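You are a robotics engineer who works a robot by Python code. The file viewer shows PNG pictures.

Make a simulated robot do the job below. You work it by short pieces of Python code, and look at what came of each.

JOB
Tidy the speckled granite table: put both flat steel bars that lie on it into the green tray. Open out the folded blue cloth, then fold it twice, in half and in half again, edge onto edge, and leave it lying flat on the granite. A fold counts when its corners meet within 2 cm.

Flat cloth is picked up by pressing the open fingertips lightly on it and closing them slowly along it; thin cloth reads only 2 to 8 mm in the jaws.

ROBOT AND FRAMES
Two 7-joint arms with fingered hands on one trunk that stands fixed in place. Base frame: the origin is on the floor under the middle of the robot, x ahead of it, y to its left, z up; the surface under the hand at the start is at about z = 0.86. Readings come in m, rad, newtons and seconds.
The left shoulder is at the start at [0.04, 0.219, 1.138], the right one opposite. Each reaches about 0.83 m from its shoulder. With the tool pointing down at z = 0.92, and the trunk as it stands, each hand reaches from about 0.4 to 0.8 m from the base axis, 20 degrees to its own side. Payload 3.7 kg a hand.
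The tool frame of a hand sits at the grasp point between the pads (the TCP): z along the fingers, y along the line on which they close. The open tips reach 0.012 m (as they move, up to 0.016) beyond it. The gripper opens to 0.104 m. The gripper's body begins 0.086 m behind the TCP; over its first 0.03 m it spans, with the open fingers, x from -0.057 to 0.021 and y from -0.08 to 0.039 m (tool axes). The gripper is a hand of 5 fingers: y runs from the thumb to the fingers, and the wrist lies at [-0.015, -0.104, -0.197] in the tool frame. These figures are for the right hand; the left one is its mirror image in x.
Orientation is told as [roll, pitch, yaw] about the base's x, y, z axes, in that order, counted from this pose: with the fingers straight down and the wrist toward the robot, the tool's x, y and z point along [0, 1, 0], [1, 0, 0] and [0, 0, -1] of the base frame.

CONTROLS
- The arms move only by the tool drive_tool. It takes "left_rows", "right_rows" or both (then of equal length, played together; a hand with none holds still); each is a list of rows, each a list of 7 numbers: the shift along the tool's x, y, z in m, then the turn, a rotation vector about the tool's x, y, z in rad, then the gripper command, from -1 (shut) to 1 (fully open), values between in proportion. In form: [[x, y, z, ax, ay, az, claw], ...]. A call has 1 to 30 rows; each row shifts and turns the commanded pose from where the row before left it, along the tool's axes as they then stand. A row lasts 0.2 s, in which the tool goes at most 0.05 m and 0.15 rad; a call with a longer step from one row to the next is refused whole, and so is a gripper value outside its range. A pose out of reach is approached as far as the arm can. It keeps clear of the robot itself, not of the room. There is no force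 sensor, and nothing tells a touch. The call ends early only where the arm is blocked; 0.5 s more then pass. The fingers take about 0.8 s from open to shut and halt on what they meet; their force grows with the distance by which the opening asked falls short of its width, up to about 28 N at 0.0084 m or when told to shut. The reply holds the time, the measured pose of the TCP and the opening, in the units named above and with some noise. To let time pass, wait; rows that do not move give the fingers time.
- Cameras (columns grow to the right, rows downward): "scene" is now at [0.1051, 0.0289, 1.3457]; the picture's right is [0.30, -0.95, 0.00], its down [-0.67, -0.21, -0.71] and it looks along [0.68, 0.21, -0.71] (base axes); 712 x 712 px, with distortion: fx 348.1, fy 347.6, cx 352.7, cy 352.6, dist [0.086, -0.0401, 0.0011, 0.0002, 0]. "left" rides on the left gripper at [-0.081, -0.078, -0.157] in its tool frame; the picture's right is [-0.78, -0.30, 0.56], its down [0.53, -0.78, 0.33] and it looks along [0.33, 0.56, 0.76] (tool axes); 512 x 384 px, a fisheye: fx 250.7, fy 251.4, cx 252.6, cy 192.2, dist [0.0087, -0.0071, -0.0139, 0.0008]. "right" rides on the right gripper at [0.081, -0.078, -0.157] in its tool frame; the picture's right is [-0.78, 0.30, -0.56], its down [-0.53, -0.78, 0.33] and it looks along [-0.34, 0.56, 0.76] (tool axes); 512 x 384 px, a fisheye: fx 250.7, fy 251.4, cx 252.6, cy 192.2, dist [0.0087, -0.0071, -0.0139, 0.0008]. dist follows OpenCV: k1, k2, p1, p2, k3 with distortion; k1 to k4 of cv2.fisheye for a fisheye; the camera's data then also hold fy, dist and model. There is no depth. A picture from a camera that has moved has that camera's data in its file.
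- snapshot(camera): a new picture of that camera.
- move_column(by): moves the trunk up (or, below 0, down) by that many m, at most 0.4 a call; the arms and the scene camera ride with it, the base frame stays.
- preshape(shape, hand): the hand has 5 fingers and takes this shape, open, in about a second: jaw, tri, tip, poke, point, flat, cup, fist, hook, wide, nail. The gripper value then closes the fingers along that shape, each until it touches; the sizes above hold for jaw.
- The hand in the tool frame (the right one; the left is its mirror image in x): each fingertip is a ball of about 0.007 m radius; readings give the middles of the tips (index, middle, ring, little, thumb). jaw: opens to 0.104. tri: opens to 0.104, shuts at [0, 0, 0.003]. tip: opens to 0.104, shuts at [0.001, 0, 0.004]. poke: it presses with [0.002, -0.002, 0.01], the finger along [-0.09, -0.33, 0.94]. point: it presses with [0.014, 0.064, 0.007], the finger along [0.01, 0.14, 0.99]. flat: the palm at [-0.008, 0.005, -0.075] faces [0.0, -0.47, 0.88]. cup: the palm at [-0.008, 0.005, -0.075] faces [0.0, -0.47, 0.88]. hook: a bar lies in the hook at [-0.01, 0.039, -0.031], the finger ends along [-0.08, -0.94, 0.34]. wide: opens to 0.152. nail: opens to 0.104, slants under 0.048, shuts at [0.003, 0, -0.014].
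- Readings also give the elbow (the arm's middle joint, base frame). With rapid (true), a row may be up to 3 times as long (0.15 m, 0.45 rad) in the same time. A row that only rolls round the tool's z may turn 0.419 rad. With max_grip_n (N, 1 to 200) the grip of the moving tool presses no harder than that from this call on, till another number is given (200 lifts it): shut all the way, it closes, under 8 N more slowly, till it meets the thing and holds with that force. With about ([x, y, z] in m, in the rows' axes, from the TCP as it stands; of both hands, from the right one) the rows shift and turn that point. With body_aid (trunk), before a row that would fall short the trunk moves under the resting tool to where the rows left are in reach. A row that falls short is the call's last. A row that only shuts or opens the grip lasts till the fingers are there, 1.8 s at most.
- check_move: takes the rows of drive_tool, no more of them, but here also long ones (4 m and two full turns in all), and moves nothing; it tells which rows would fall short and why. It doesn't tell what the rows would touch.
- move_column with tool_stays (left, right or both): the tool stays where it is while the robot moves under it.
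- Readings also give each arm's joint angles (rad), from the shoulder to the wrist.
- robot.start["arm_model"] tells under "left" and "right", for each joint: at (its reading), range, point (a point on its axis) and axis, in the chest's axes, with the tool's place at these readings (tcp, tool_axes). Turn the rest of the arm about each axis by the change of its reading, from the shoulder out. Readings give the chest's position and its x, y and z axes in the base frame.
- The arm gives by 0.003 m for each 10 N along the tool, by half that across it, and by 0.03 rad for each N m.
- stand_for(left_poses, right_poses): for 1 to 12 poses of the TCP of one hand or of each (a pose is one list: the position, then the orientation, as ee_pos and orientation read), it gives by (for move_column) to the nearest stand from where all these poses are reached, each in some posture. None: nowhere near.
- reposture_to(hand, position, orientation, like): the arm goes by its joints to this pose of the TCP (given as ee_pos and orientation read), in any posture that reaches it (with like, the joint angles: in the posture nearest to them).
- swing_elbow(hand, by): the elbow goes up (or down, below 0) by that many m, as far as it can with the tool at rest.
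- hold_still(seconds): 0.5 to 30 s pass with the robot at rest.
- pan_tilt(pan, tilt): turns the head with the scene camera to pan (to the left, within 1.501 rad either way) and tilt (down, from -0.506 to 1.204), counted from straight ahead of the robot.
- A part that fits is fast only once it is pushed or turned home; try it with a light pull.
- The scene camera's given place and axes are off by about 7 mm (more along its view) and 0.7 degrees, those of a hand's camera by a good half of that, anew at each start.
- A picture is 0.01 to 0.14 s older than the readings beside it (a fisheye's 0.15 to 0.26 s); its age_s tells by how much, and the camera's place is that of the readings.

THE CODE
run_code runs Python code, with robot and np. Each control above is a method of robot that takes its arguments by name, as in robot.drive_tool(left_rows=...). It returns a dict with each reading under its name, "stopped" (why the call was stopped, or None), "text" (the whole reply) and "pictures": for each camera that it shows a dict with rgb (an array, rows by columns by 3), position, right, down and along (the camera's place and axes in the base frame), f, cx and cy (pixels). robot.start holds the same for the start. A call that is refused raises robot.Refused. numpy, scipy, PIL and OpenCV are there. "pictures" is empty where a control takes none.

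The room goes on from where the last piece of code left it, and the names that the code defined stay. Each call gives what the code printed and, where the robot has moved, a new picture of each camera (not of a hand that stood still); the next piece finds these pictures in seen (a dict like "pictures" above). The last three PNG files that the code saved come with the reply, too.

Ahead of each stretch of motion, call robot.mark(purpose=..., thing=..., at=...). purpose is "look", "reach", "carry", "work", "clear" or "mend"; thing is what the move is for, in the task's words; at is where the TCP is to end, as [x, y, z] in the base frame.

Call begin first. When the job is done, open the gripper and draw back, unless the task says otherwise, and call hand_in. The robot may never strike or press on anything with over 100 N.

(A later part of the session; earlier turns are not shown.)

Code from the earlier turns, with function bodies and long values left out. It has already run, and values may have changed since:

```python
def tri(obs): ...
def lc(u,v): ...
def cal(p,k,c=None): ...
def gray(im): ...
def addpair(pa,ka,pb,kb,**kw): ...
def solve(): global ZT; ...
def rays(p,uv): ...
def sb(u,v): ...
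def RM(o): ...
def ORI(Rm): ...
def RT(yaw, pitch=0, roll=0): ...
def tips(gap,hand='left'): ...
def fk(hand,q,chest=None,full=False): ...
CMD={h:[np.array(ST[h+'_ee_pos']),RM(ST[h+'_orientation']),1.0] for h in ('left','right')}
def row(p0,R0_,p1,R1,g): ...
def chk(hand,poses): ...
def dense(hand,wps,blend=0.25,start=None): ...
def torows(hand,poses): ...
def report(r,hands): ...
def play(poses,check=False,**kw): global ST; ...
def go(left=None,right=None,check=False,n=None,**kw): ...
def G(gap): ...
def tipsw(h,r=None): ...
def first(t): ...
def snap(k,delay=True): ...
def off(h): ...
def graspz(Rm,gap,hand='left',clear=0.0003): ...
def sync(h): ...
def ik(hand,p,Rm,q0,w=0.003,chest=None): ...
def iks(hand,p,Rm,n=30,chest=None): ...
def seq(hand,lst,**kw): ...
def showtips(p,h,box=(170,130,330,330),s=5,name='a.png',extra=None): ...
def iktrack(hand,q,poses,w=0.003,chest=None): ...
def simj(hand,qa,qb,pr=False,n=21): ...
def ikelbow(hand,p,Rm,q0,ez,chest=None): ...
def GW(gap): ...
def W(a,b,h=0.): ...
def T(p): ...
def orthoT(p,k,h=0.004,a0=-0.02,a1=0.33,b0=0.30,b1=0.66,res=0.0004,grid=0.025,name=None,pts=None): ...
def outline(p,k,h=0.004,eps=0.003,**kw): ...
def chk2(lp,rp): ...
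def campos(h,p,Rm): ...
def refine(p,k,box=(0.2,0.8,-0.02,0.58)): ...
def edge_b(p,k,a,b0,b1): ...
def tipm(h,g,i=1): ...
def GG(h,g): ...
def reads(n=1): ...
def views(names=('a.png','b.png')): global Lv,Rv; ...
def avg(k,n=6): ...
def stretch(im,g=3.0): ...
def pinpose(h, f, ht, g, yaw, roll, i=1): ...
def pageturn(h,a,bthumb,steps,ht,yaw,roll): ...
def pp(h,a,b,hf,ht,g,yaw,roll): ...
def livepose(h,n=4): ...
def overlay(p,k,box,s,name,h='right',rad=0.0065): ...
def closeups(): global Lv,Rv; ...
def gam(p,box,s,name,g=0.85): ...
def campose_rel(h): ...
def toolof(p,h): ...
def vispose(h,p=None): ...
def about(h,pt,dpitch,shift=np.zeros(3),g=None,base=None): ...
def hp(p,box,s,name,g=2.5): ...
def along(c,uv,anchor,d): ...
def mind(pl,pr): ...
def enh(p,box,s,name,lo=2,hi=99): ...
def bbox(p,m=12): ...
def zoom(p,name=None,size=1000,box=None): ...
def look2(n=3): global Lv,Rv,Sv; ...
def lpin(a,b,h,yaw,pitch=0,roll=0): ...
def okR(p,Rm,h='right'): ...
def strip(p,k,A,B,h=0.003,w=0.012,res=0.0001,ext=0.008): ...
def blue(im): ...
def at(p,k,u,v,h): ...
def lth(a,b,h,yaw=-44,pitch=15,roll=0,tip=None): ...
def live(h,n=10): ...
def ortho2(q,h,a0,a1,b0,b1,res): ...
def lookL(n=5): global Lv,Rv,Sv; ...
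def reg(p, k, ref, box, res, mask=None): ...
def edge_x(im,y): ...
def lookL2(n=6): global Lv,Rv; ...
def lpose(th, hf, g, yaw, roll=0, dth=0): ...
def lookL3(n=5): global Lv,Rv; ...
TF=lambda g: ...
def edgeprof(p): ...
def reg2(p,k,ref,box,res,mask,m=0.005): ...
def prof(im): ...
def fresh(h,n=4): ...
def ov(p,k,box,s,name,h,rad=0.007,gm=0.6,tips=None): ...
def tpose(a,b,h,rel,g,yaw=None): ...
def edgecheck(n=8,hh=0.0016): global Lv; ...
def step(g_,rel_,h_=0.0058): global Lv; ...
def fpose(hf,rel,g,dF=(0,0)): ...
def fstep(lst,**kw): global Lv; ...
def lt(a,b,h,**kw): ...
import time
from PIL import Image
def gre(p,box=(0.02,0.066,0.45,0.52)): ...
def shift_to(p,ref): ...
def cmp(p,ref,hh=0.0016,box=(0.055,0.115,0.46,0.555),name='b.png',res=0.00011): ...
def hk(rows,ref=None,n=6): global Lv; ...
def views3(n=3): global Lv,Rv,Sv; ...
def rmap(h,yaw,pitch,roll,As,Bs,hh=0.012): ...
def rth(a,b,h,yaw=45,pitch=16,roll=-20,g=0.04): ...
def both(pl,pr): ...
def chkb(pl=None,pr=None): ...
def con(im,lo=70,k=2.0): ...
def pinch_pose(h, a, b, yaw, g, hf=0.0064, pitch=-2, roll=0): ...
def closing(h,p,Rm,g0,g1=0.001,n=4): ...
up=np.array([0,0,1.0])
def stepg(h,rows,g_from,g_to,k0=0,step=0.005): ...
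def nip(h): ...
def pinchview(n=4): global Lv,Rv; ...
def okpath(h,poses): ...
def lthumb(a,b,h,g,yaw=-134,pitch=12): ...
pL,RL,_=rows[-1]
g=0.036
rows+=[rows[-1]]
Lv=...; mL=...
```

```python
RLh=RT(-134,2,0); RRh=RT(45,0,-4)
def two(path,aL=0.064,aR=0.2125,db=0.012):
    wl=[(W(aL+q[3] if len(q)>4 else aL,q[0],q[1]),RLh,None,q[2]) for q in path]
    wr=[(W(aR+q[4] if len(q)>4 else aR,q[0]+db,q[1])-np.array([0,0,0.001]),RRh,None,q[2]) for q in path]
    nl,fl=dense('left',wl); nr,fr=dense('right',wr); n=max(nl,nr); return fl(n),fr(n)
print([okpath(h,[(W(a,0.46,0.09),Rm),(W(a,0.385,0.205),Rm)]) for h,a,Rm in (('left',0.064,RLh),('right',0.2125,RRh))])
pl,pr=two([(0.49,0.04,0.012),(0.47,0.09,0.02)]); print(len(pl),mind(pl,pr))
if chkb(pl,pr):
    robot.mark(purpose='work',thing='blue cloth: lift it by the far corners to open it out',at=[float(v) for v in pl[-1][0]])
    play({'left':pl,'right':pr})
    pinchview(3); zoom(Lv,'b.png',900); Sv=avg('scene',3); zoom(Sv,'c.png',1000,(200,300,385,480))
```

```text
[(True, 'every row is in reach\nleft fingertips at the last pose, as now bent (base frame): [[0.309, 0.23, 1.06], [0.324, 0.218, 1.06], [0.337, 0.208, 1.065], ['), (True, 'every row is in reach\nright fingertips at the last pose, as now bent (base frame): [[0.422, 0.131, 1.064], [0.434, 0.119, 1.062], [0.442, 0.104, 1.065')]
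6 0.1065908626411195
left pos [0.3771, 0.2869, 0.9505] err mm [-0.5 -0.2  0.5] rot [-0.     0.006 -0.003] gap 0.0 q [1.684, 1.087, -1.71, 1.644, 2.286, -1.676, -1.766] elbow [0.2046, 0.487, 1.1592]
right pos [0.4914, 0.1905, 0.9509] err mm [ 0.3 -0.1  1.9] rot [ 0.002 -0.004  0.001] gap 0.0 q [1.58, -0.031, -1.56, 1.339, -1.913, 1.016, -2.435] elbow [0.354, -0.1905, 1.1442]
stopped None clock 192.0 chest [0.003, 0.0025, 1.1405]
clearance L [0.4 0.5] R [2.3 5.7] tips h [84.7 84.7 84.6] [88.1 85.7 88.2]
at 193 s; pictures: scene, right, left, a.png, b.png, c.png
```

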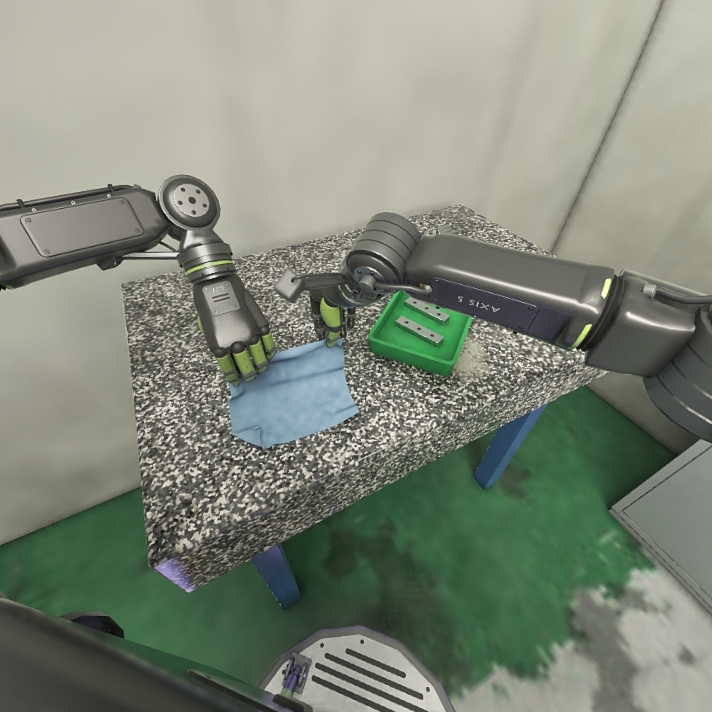

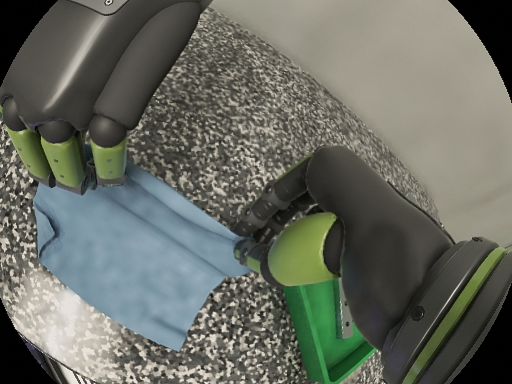

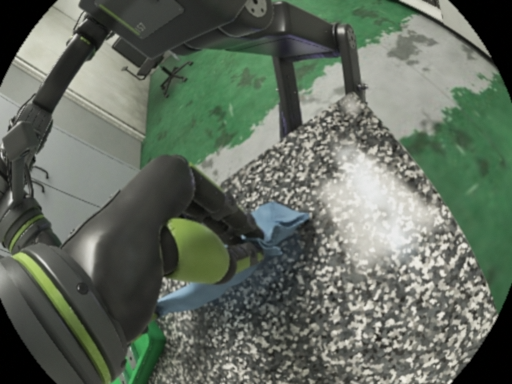

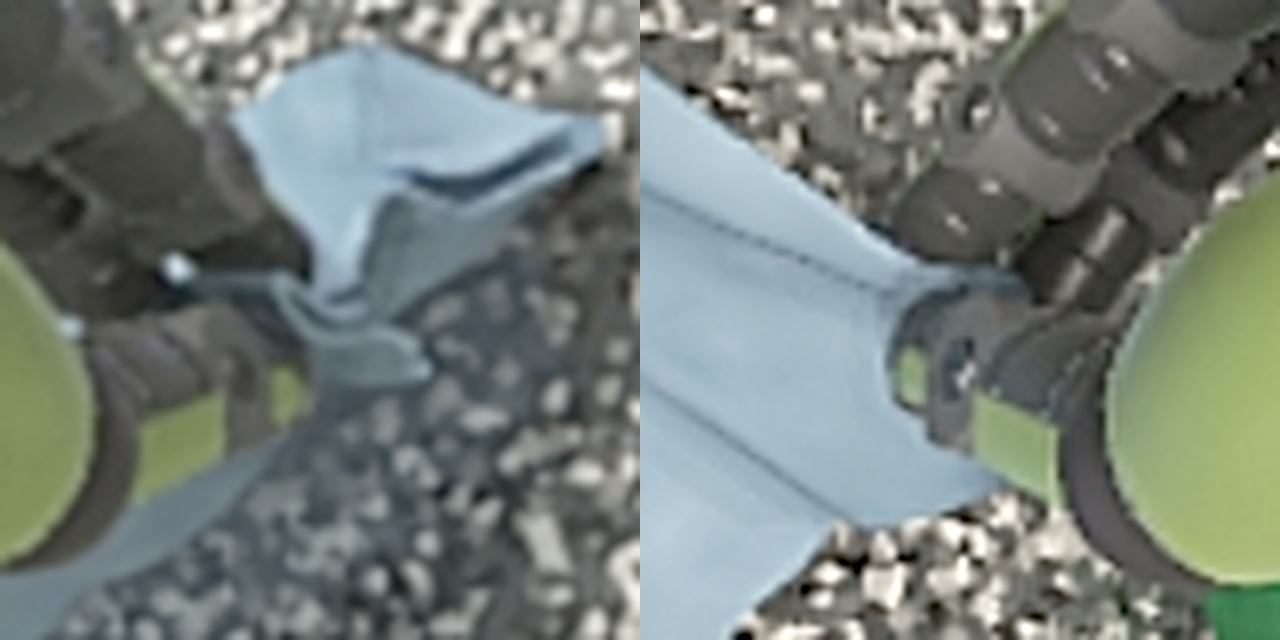

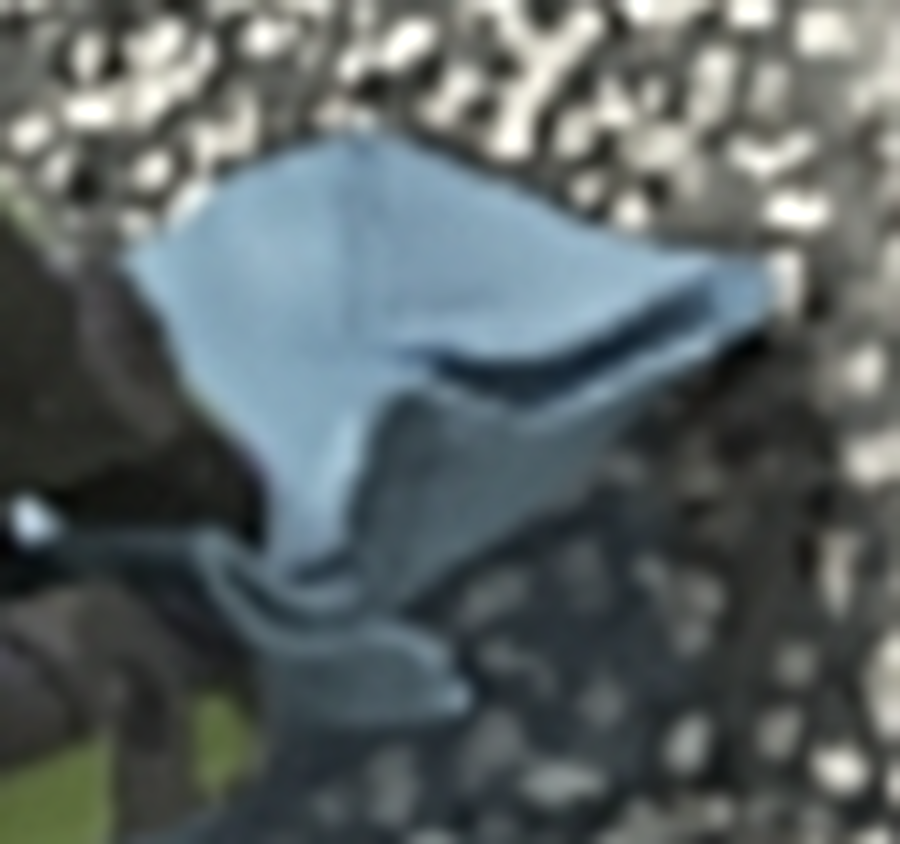

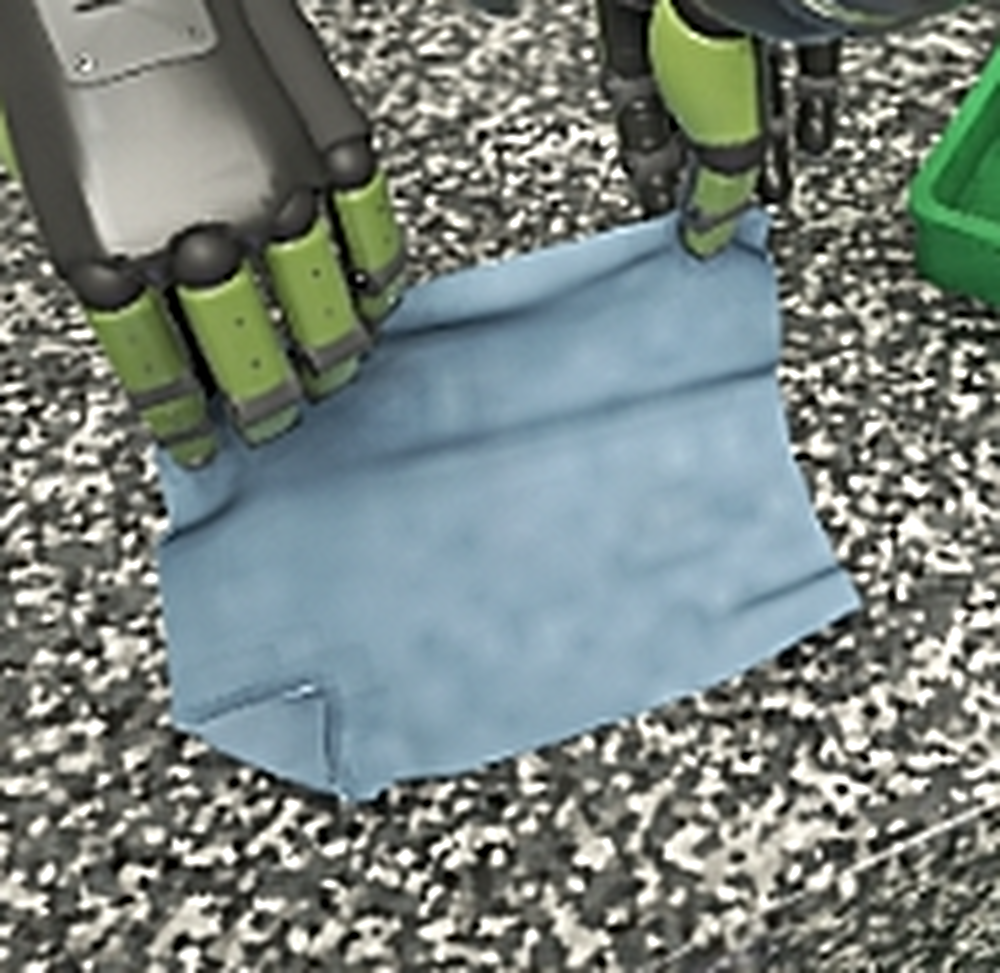

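```python
pl,pr=two([(0.44,0.16,0.03),(0.395,0.205,0.025)]); print(len(pl),mind(pl,pr))
if chkb(pl,pr):
    robot.mark(purpose='work',thing='blue cloth: let it hang open',at=[float(v) for v in pl[-1][0]])
    play({'left':pl,'right':pr})
    time.sleep(0.8); Lv,Rv,Sv=snap('left'),snap('right'),snap('scene')
    zoom(Lv,'a.png',800); zoom(Rv,'b.png',800); zoom(Sv,'c.png',1000,(180,270,400,490))
```

```text
7 0.10659086264111917
left pos [0.3242, 0.2337, 1.0662] err mm [-0.4 -0.4  1.2] rot [ 0.002 -0.003  0.001] gap 0.0 q [1.906, 1.089, -1.593, 1.862, 2.485, -1.724, -1.415] elbow [0.1974, 0.4919, 1.1938]
right pos [0.4367, 0.1377, 1.0657] err mm [-1.4  0.2  1.7] rot [ 0.002 -0.005 -0.001] gap 0.0 q [1.782, 0.148, -1.414, 1.646, -1.754, 1.222, -2.33] elbow [0.3498, -0.2456, 1.211]
stopped None clock 194.8 chest [0.0027, 0.0011, 1.1392]
at 196 s; pictures: scene, right, left, a.png, b.png, c.png
```

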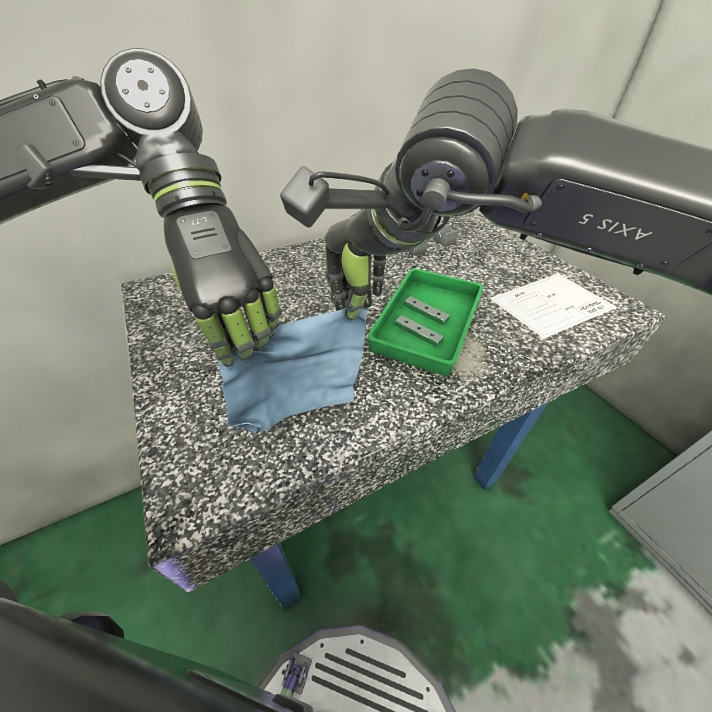

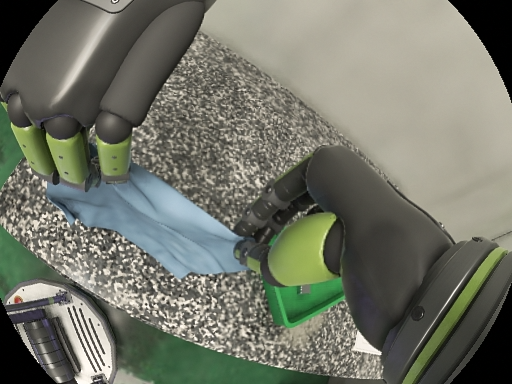

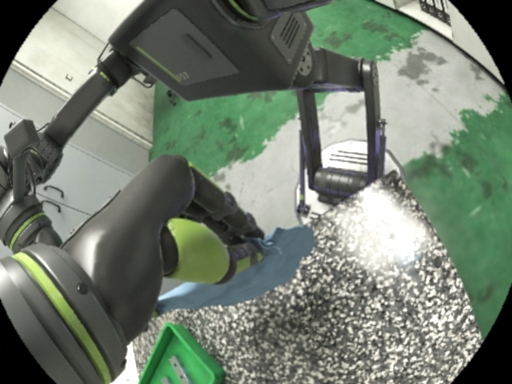

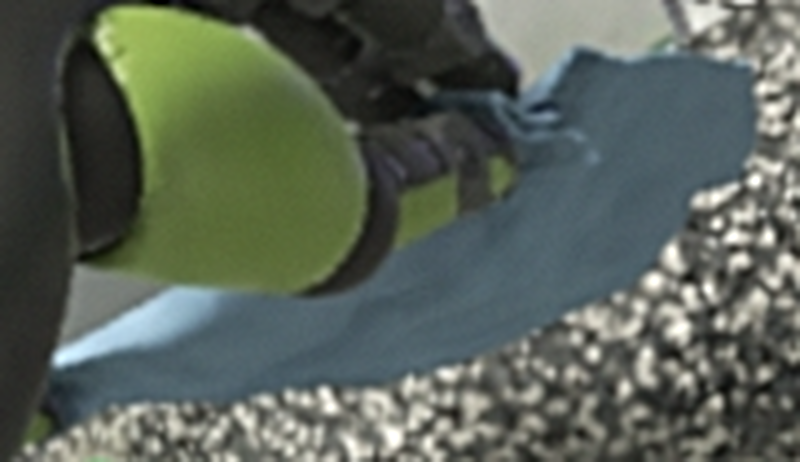

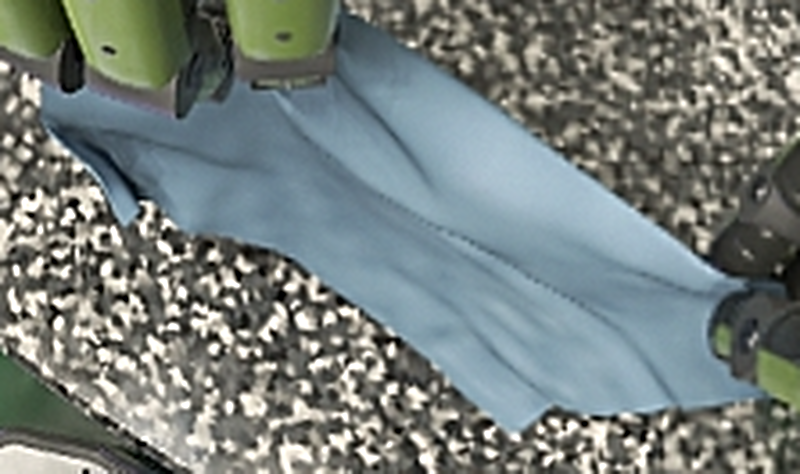

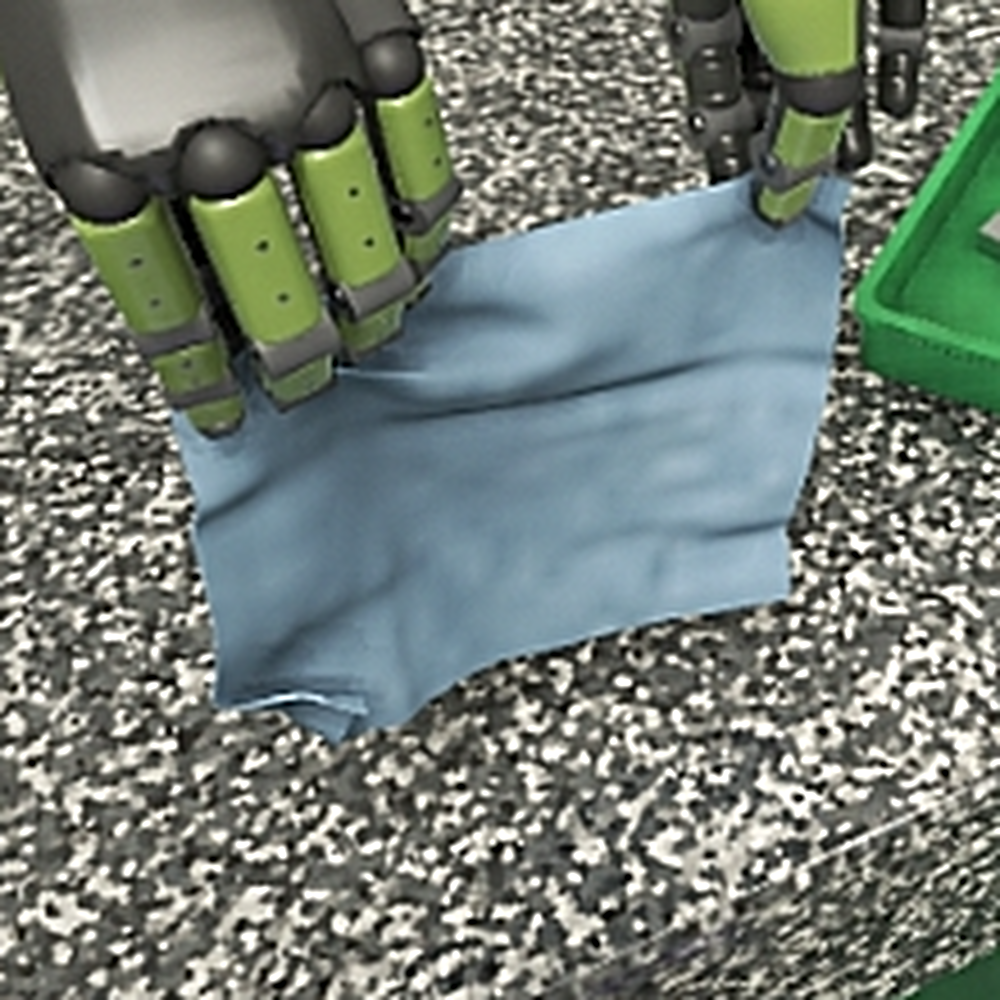

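```python
time.sleep(2.5); Lv,Rv,Sv=avg('left',6),avg('right',6),avg('scene',6)
Image.fromarray(con(zoom(Sv,None,900,(218,385,288,445)),40,1.6)).save('a.png')
Image.fromarray(con(zoom(Rv,None,900,(35,175,115,245)),40,1.6)).save('b.png')
Image.fromarray(con(zoom(Lv,None,900,(245,210,325,280)),30,2.0)).save('c.png')
Lc,Rc,Sc=cal(Lv,'left'),cal(Rv,'right'),cal(Sv,'scene')
X,e=tri([(Rc,np.array([183.,277.])),(Sc,np.array([353.5,401.5]))]); print('near right',T(X),e)
```

```text
near right [0.2148 0.3907 0.027 ] [array([-1. , -0.8]), array([ 1. , -0.3])]
at 196 s; pictures: a.png, b.png, c.png
```

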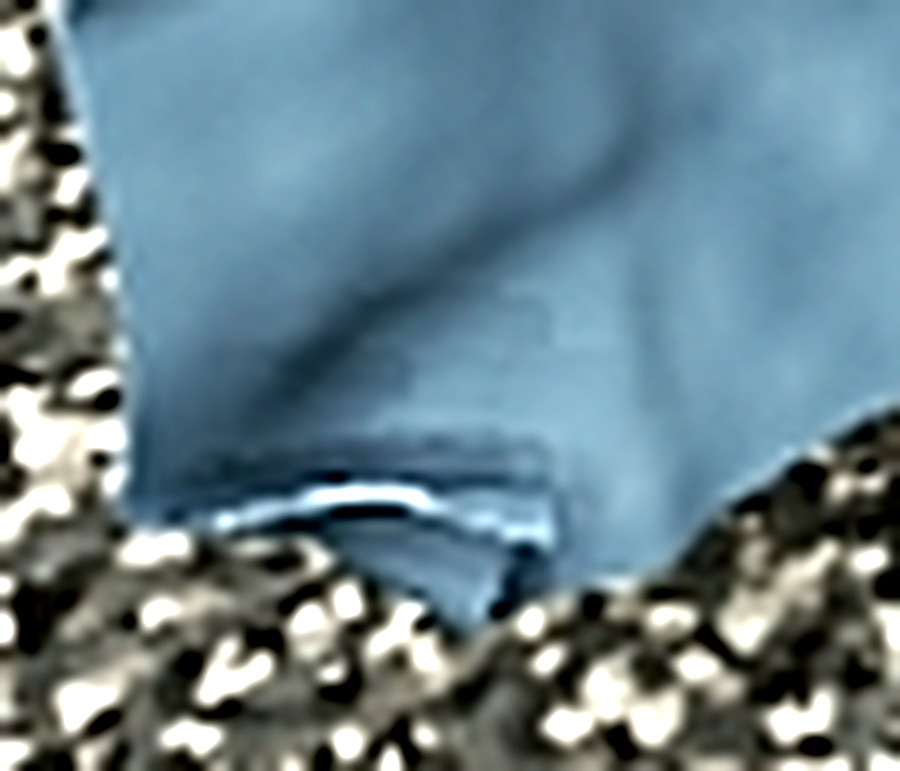

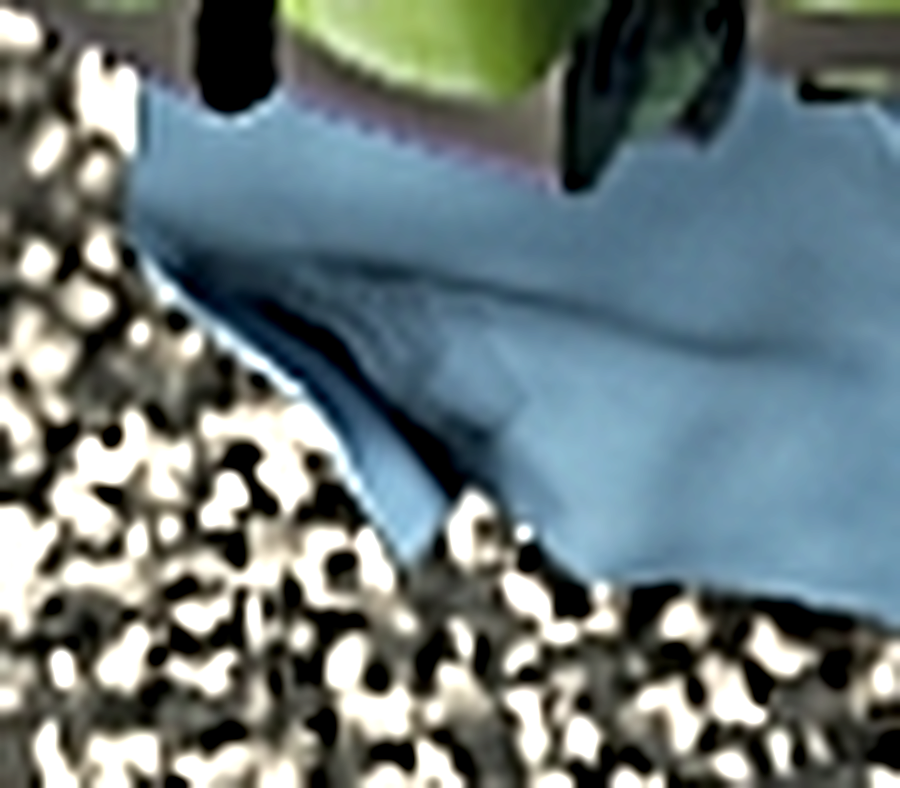

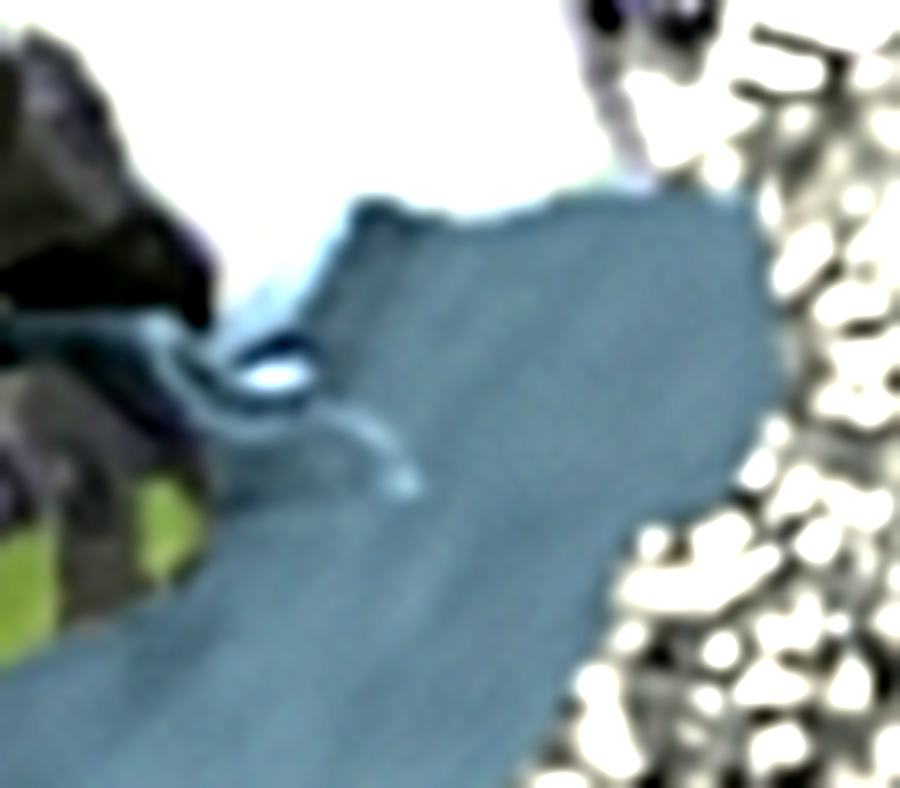

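```python
aL,aR=0.064,0.2125
PL=[(0.362,0.182,0.02),(0.375,0.160,0.02),(0.46,0.072,0.025),(0.497,0.032,0.015),(0.507,0.019,0.008)]
PR=[(0.374,0.182,0.02),(0.387,0.160,0.02),(0.478,0.072,0.025),(0.522,0.032,0.015),(0.535,0.019,0.008)]
wl=[(W(aL,b,h),RLh,None,v) for b,h,v in PL]; wr=[(W(aR,b,h-0.001),RRh,None,v) for b,h,v in PR]
nl,fl=dense('left',wl); nr,fr=dense('right',wr); n=max(nl,nr); pl,pr=fl(n),fr(n)
print(n,mind(pl,pr),np.round([np.linalg.norm(x[0]-y[0]) for x,y in zip(pl,pr)],3))
if chkb(pl,pr):
    robot.mark(purpose='carry',thing='blue cloth: lay it out flat',at=[float(v) for v in pl[-1][0]])
    play({'left':pl,'right':pr})
    time.sleep(0.6); Lv,Rv,Sv=avg('left',3),avg('right',3),avg('scene',3)
    orthoT(Sv,'scene',0.002,0.0,0.30,0.32,0.60,0.0003,grid=0.02,name='c.png'); orthoT(Rv,'right',0.002,0.0,0.30,0.32,0.60,0.0003,grid=0.02,name='b.png'); zoom(Lv,'a.png',800)
```

```text
16 0.10042682408246255 [0.149 0.149 0.149 0.149 0.15  0.15  0.15  0.15  0.15  0.15  0.15  0.151 0.151 0.151 0.151 0.151]
left pos [0.4047, 0.3145, 0.8796] err mm [0.9 1.3 0.6] rot [-0.    -0.003  0.001] gap 0.0 q [1.517, 1.031, -1.716, 1.454, 2.196, -1.627, -1.962] elbow [0.2209, 0.4827, 1.1337]
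right pos [0.5312, 0.2281, 0.8794] err mm [2.6 0.1 1.4] rot [ 0.003 -0.001 -0.   ] gap 0.0 q [1.438, -0.22, -1.614, 0.951, -1.908, 0.866, -2.628] elbow [0.344, -0.1288, 1.1052]
stopped None clock 199.8 chest [0.0037, 0.0037, 1.1451]
at 200 s; pictures: scene, right, left, c.png, b.png, a.png
```

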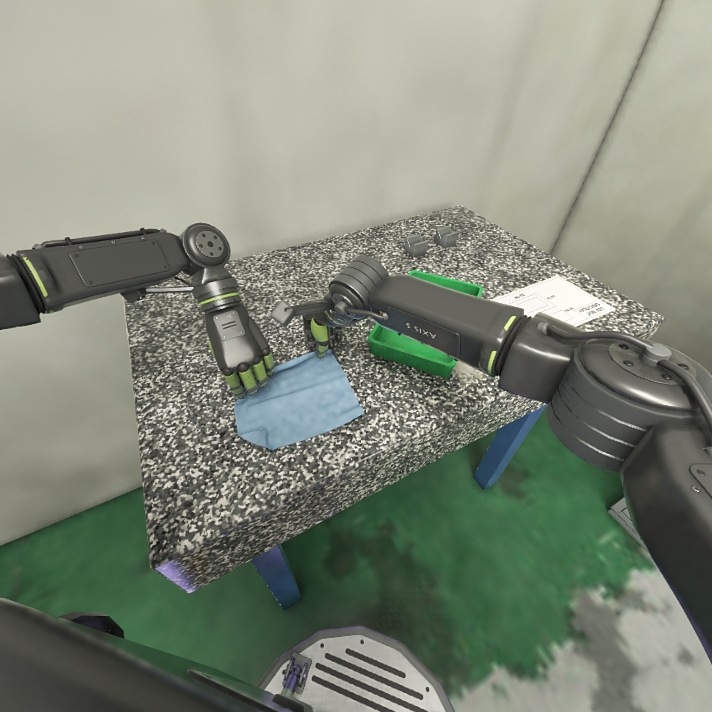

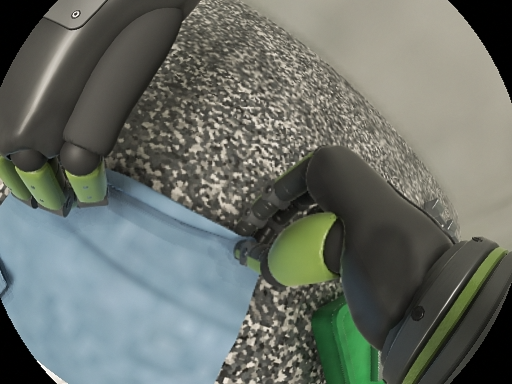

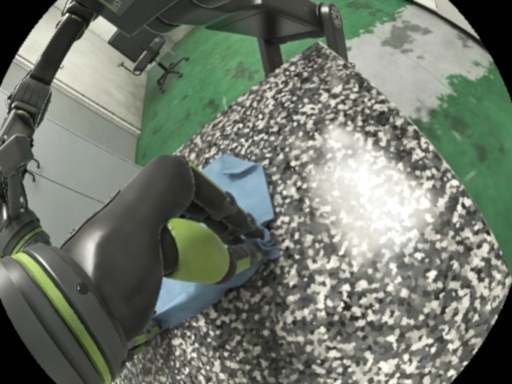

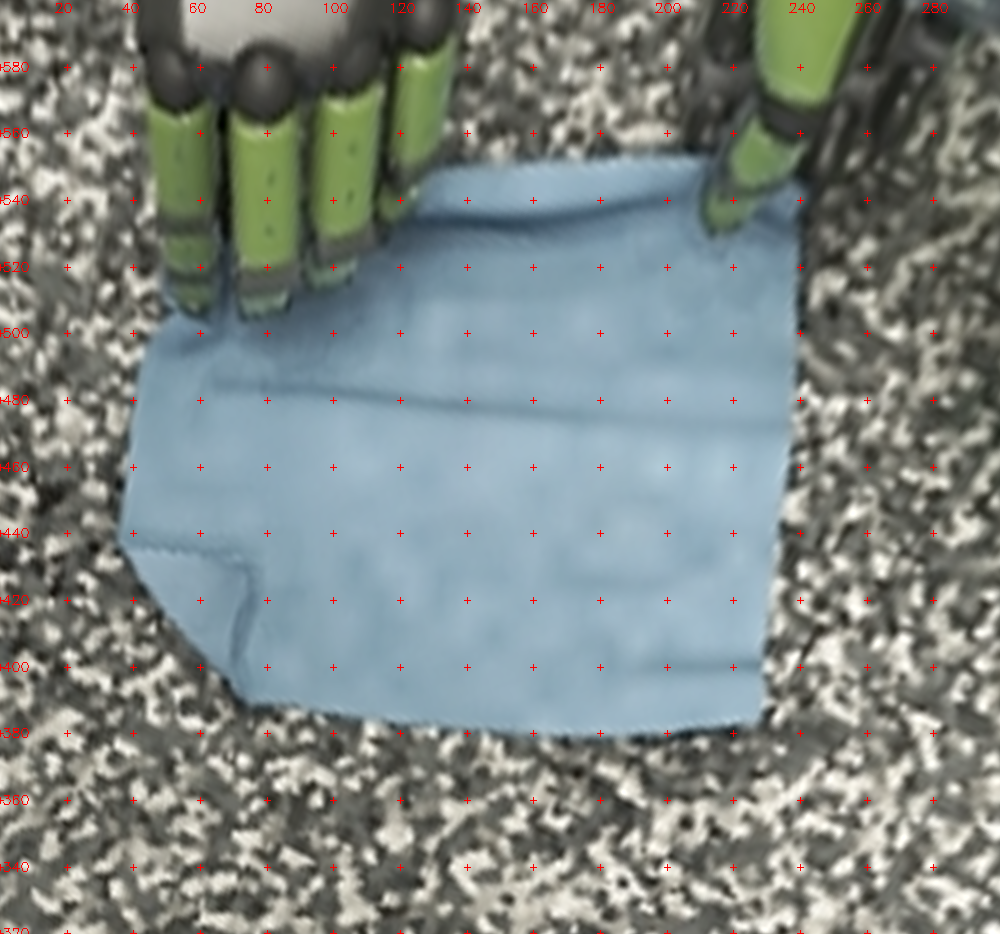

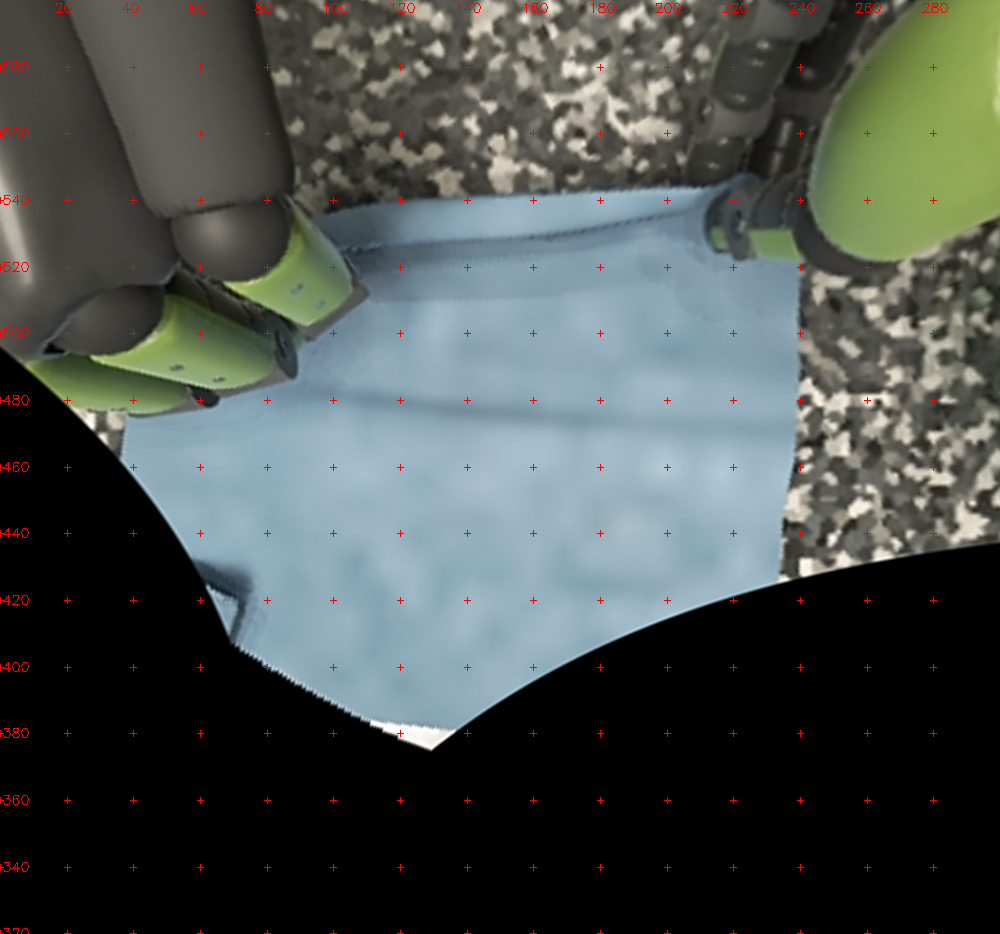

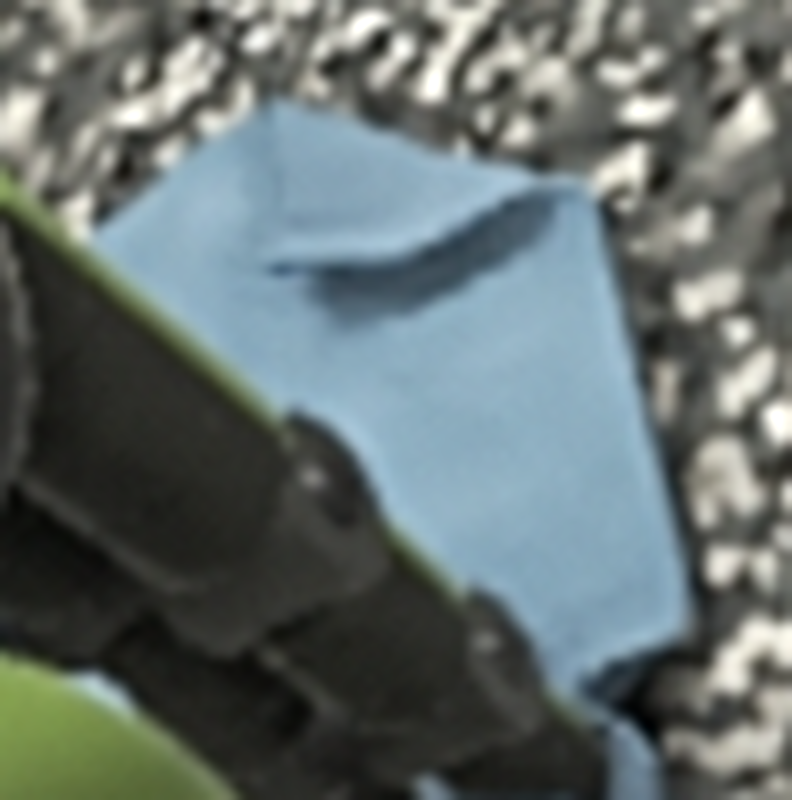

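```python
pl=[(W(aL,0.512,0.019),RLh,GW(0.015)),(W(aL,0.522,0.020),RLh,GW(0.04)),(W(aL,0.53,0.026),RLh,GW(0.055)),(W(aL,0.53,0.042),RLh,GW(0.055)),(W(aL,0.522,0.06),RLh,GW(0.055))]
if chkb(pl):
    robot.mark(purpose='clear',thing='blue cloth: far left corner',at=[float(v) for v in pl[-1][0]])
    play({'left':pl})
    time.sleep(0.8); Lv,Rv,Sv=avg('left',3),avg('right',3),avg('scene',3)
    orthoT(Lv,'left',0.002,0.0,0.16,0.37,0.60,0.00025,grid=0.02,name='a.png'); zoom(Lv,'b.png',900); zoom(Sv,'c.png',1000,(215,320,385,470))
```

```text
left pos [0.4125, 0.3253, 0.9216] err mm [-1.9  1.4  1.6] rot [ 0.001 -0.004  0.001] gap 0.0542 q [1.576, 1.033, -1.649, 1.417, 2.213, -1.749, -1.925] elbow [0.218, 0.4822, 1.1387]
stopped None clock 201.3 chest [0.0026, 0.0029, 1.1382]
at 201 s; pictures: scene, left, a.png, b.png, c.png
```

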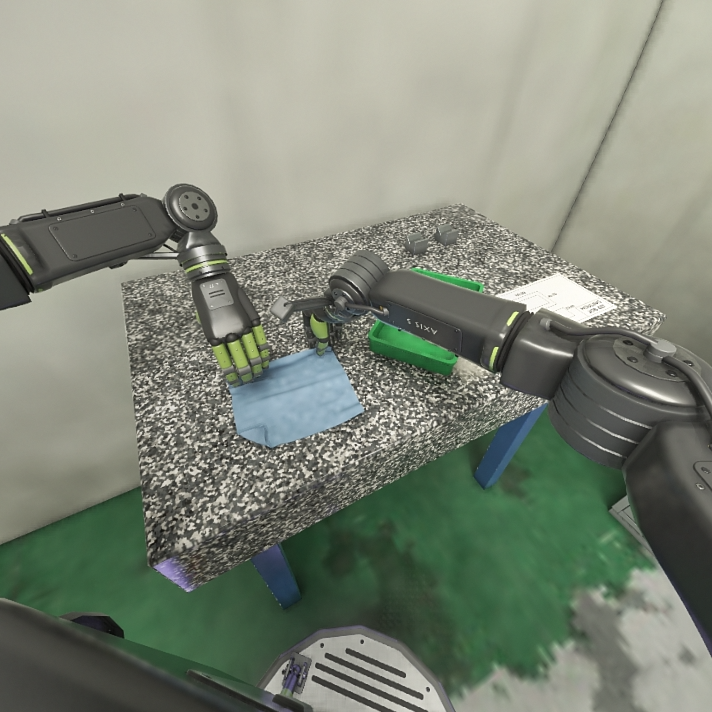

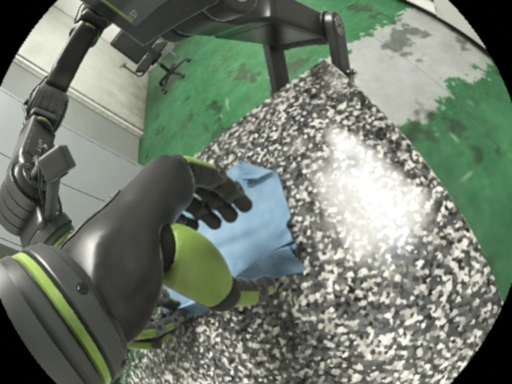

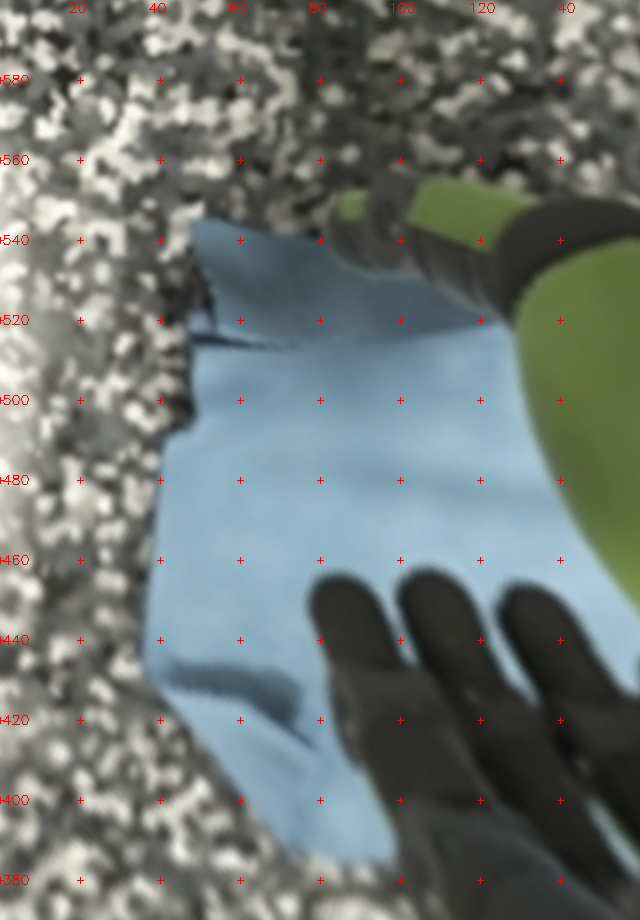

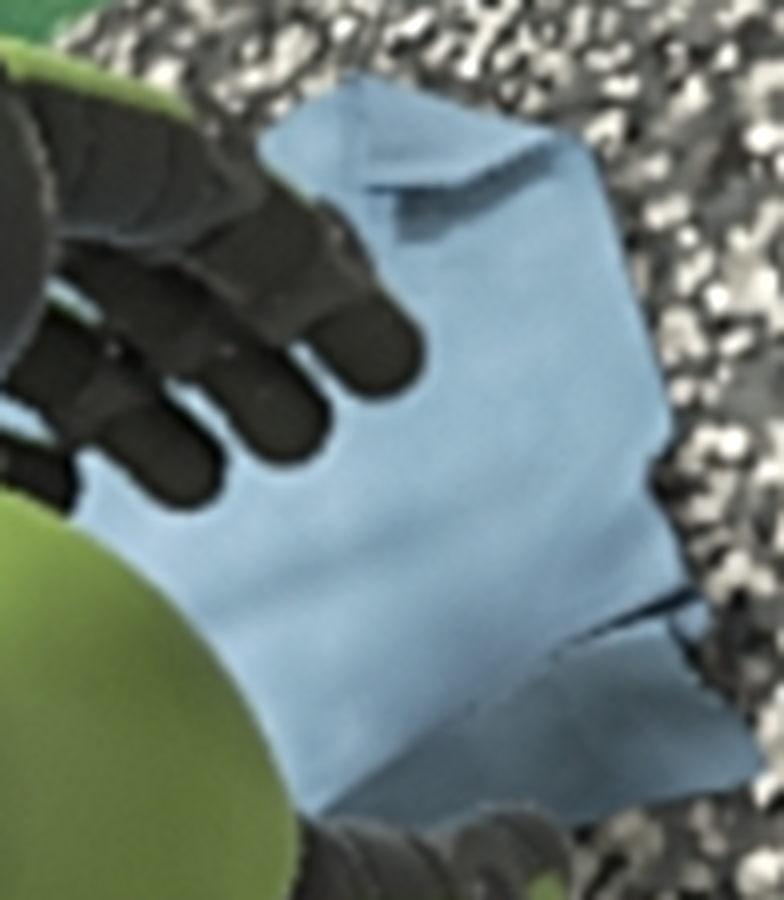

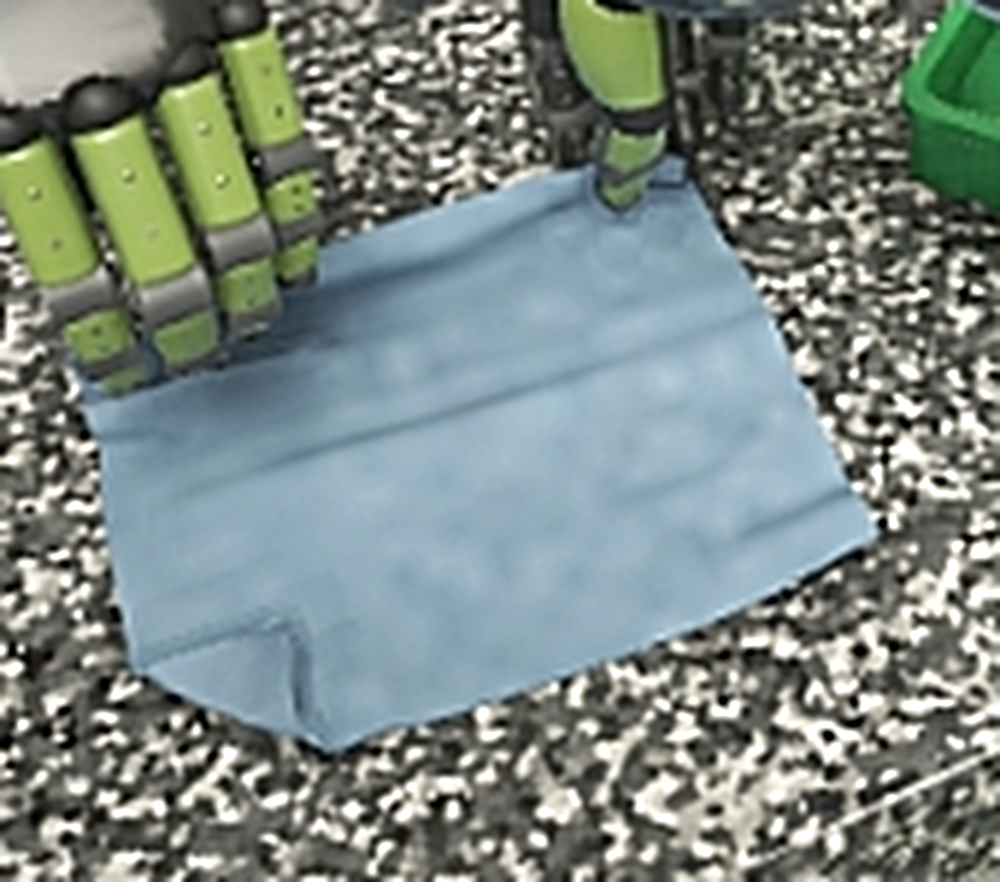

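```python
pr=[(W(aR,0.539,0.018),RRh,G(0.015)),(W(aR+0.002,0.547,0.019),RRh,G(0.04)),(W(aR+0.004,0.551,0.026),RRh,G(0.045)),(W(aR+0.006,0.548,0.04),RRh,G(0.045)),(W(aR+0.008,0.543,0.052),RRh,G(0.045))]
if chkb(None,pr):
    robot.mark(purpose='clear',thing='blue cloth: far right corner',at=[float(v) for v in pr[-1][0]])
    play({'right':pr})
    time.sleep(0.8); Lv,Rv,Sv=avg('left',3),avg('right',5),avg('scene',5)
    orthoT(Rv,'right',0.002,0.02,0.28,0.41,0.60,0.00024,grid=0.02,name='a.png'); orthoT(Sv,'scene',0.002,0.0,0.30,0.35,0.61,0.0003,grid=0.02,name='b.png'); zoom(Sv,'c.png',1000,(215,320,385,470))
```

```text
right pos [0.5399, 0.2277, 0.9146] err mm [ 0.  -0.3  2.6] rot [ 0.    -0.004 -0.001] gap 0.0432 q [1.506, -0.227, -1.562, 0.913, -1.838, 0.922, -2.691] elbow [0.3408, -0.1289, 1.1189]
stopped None clock 202.7 chest [0.0028, 0.0027, 1.1382]
at 203 s; pictures: scene, right, a.png, b.png, c.png
```

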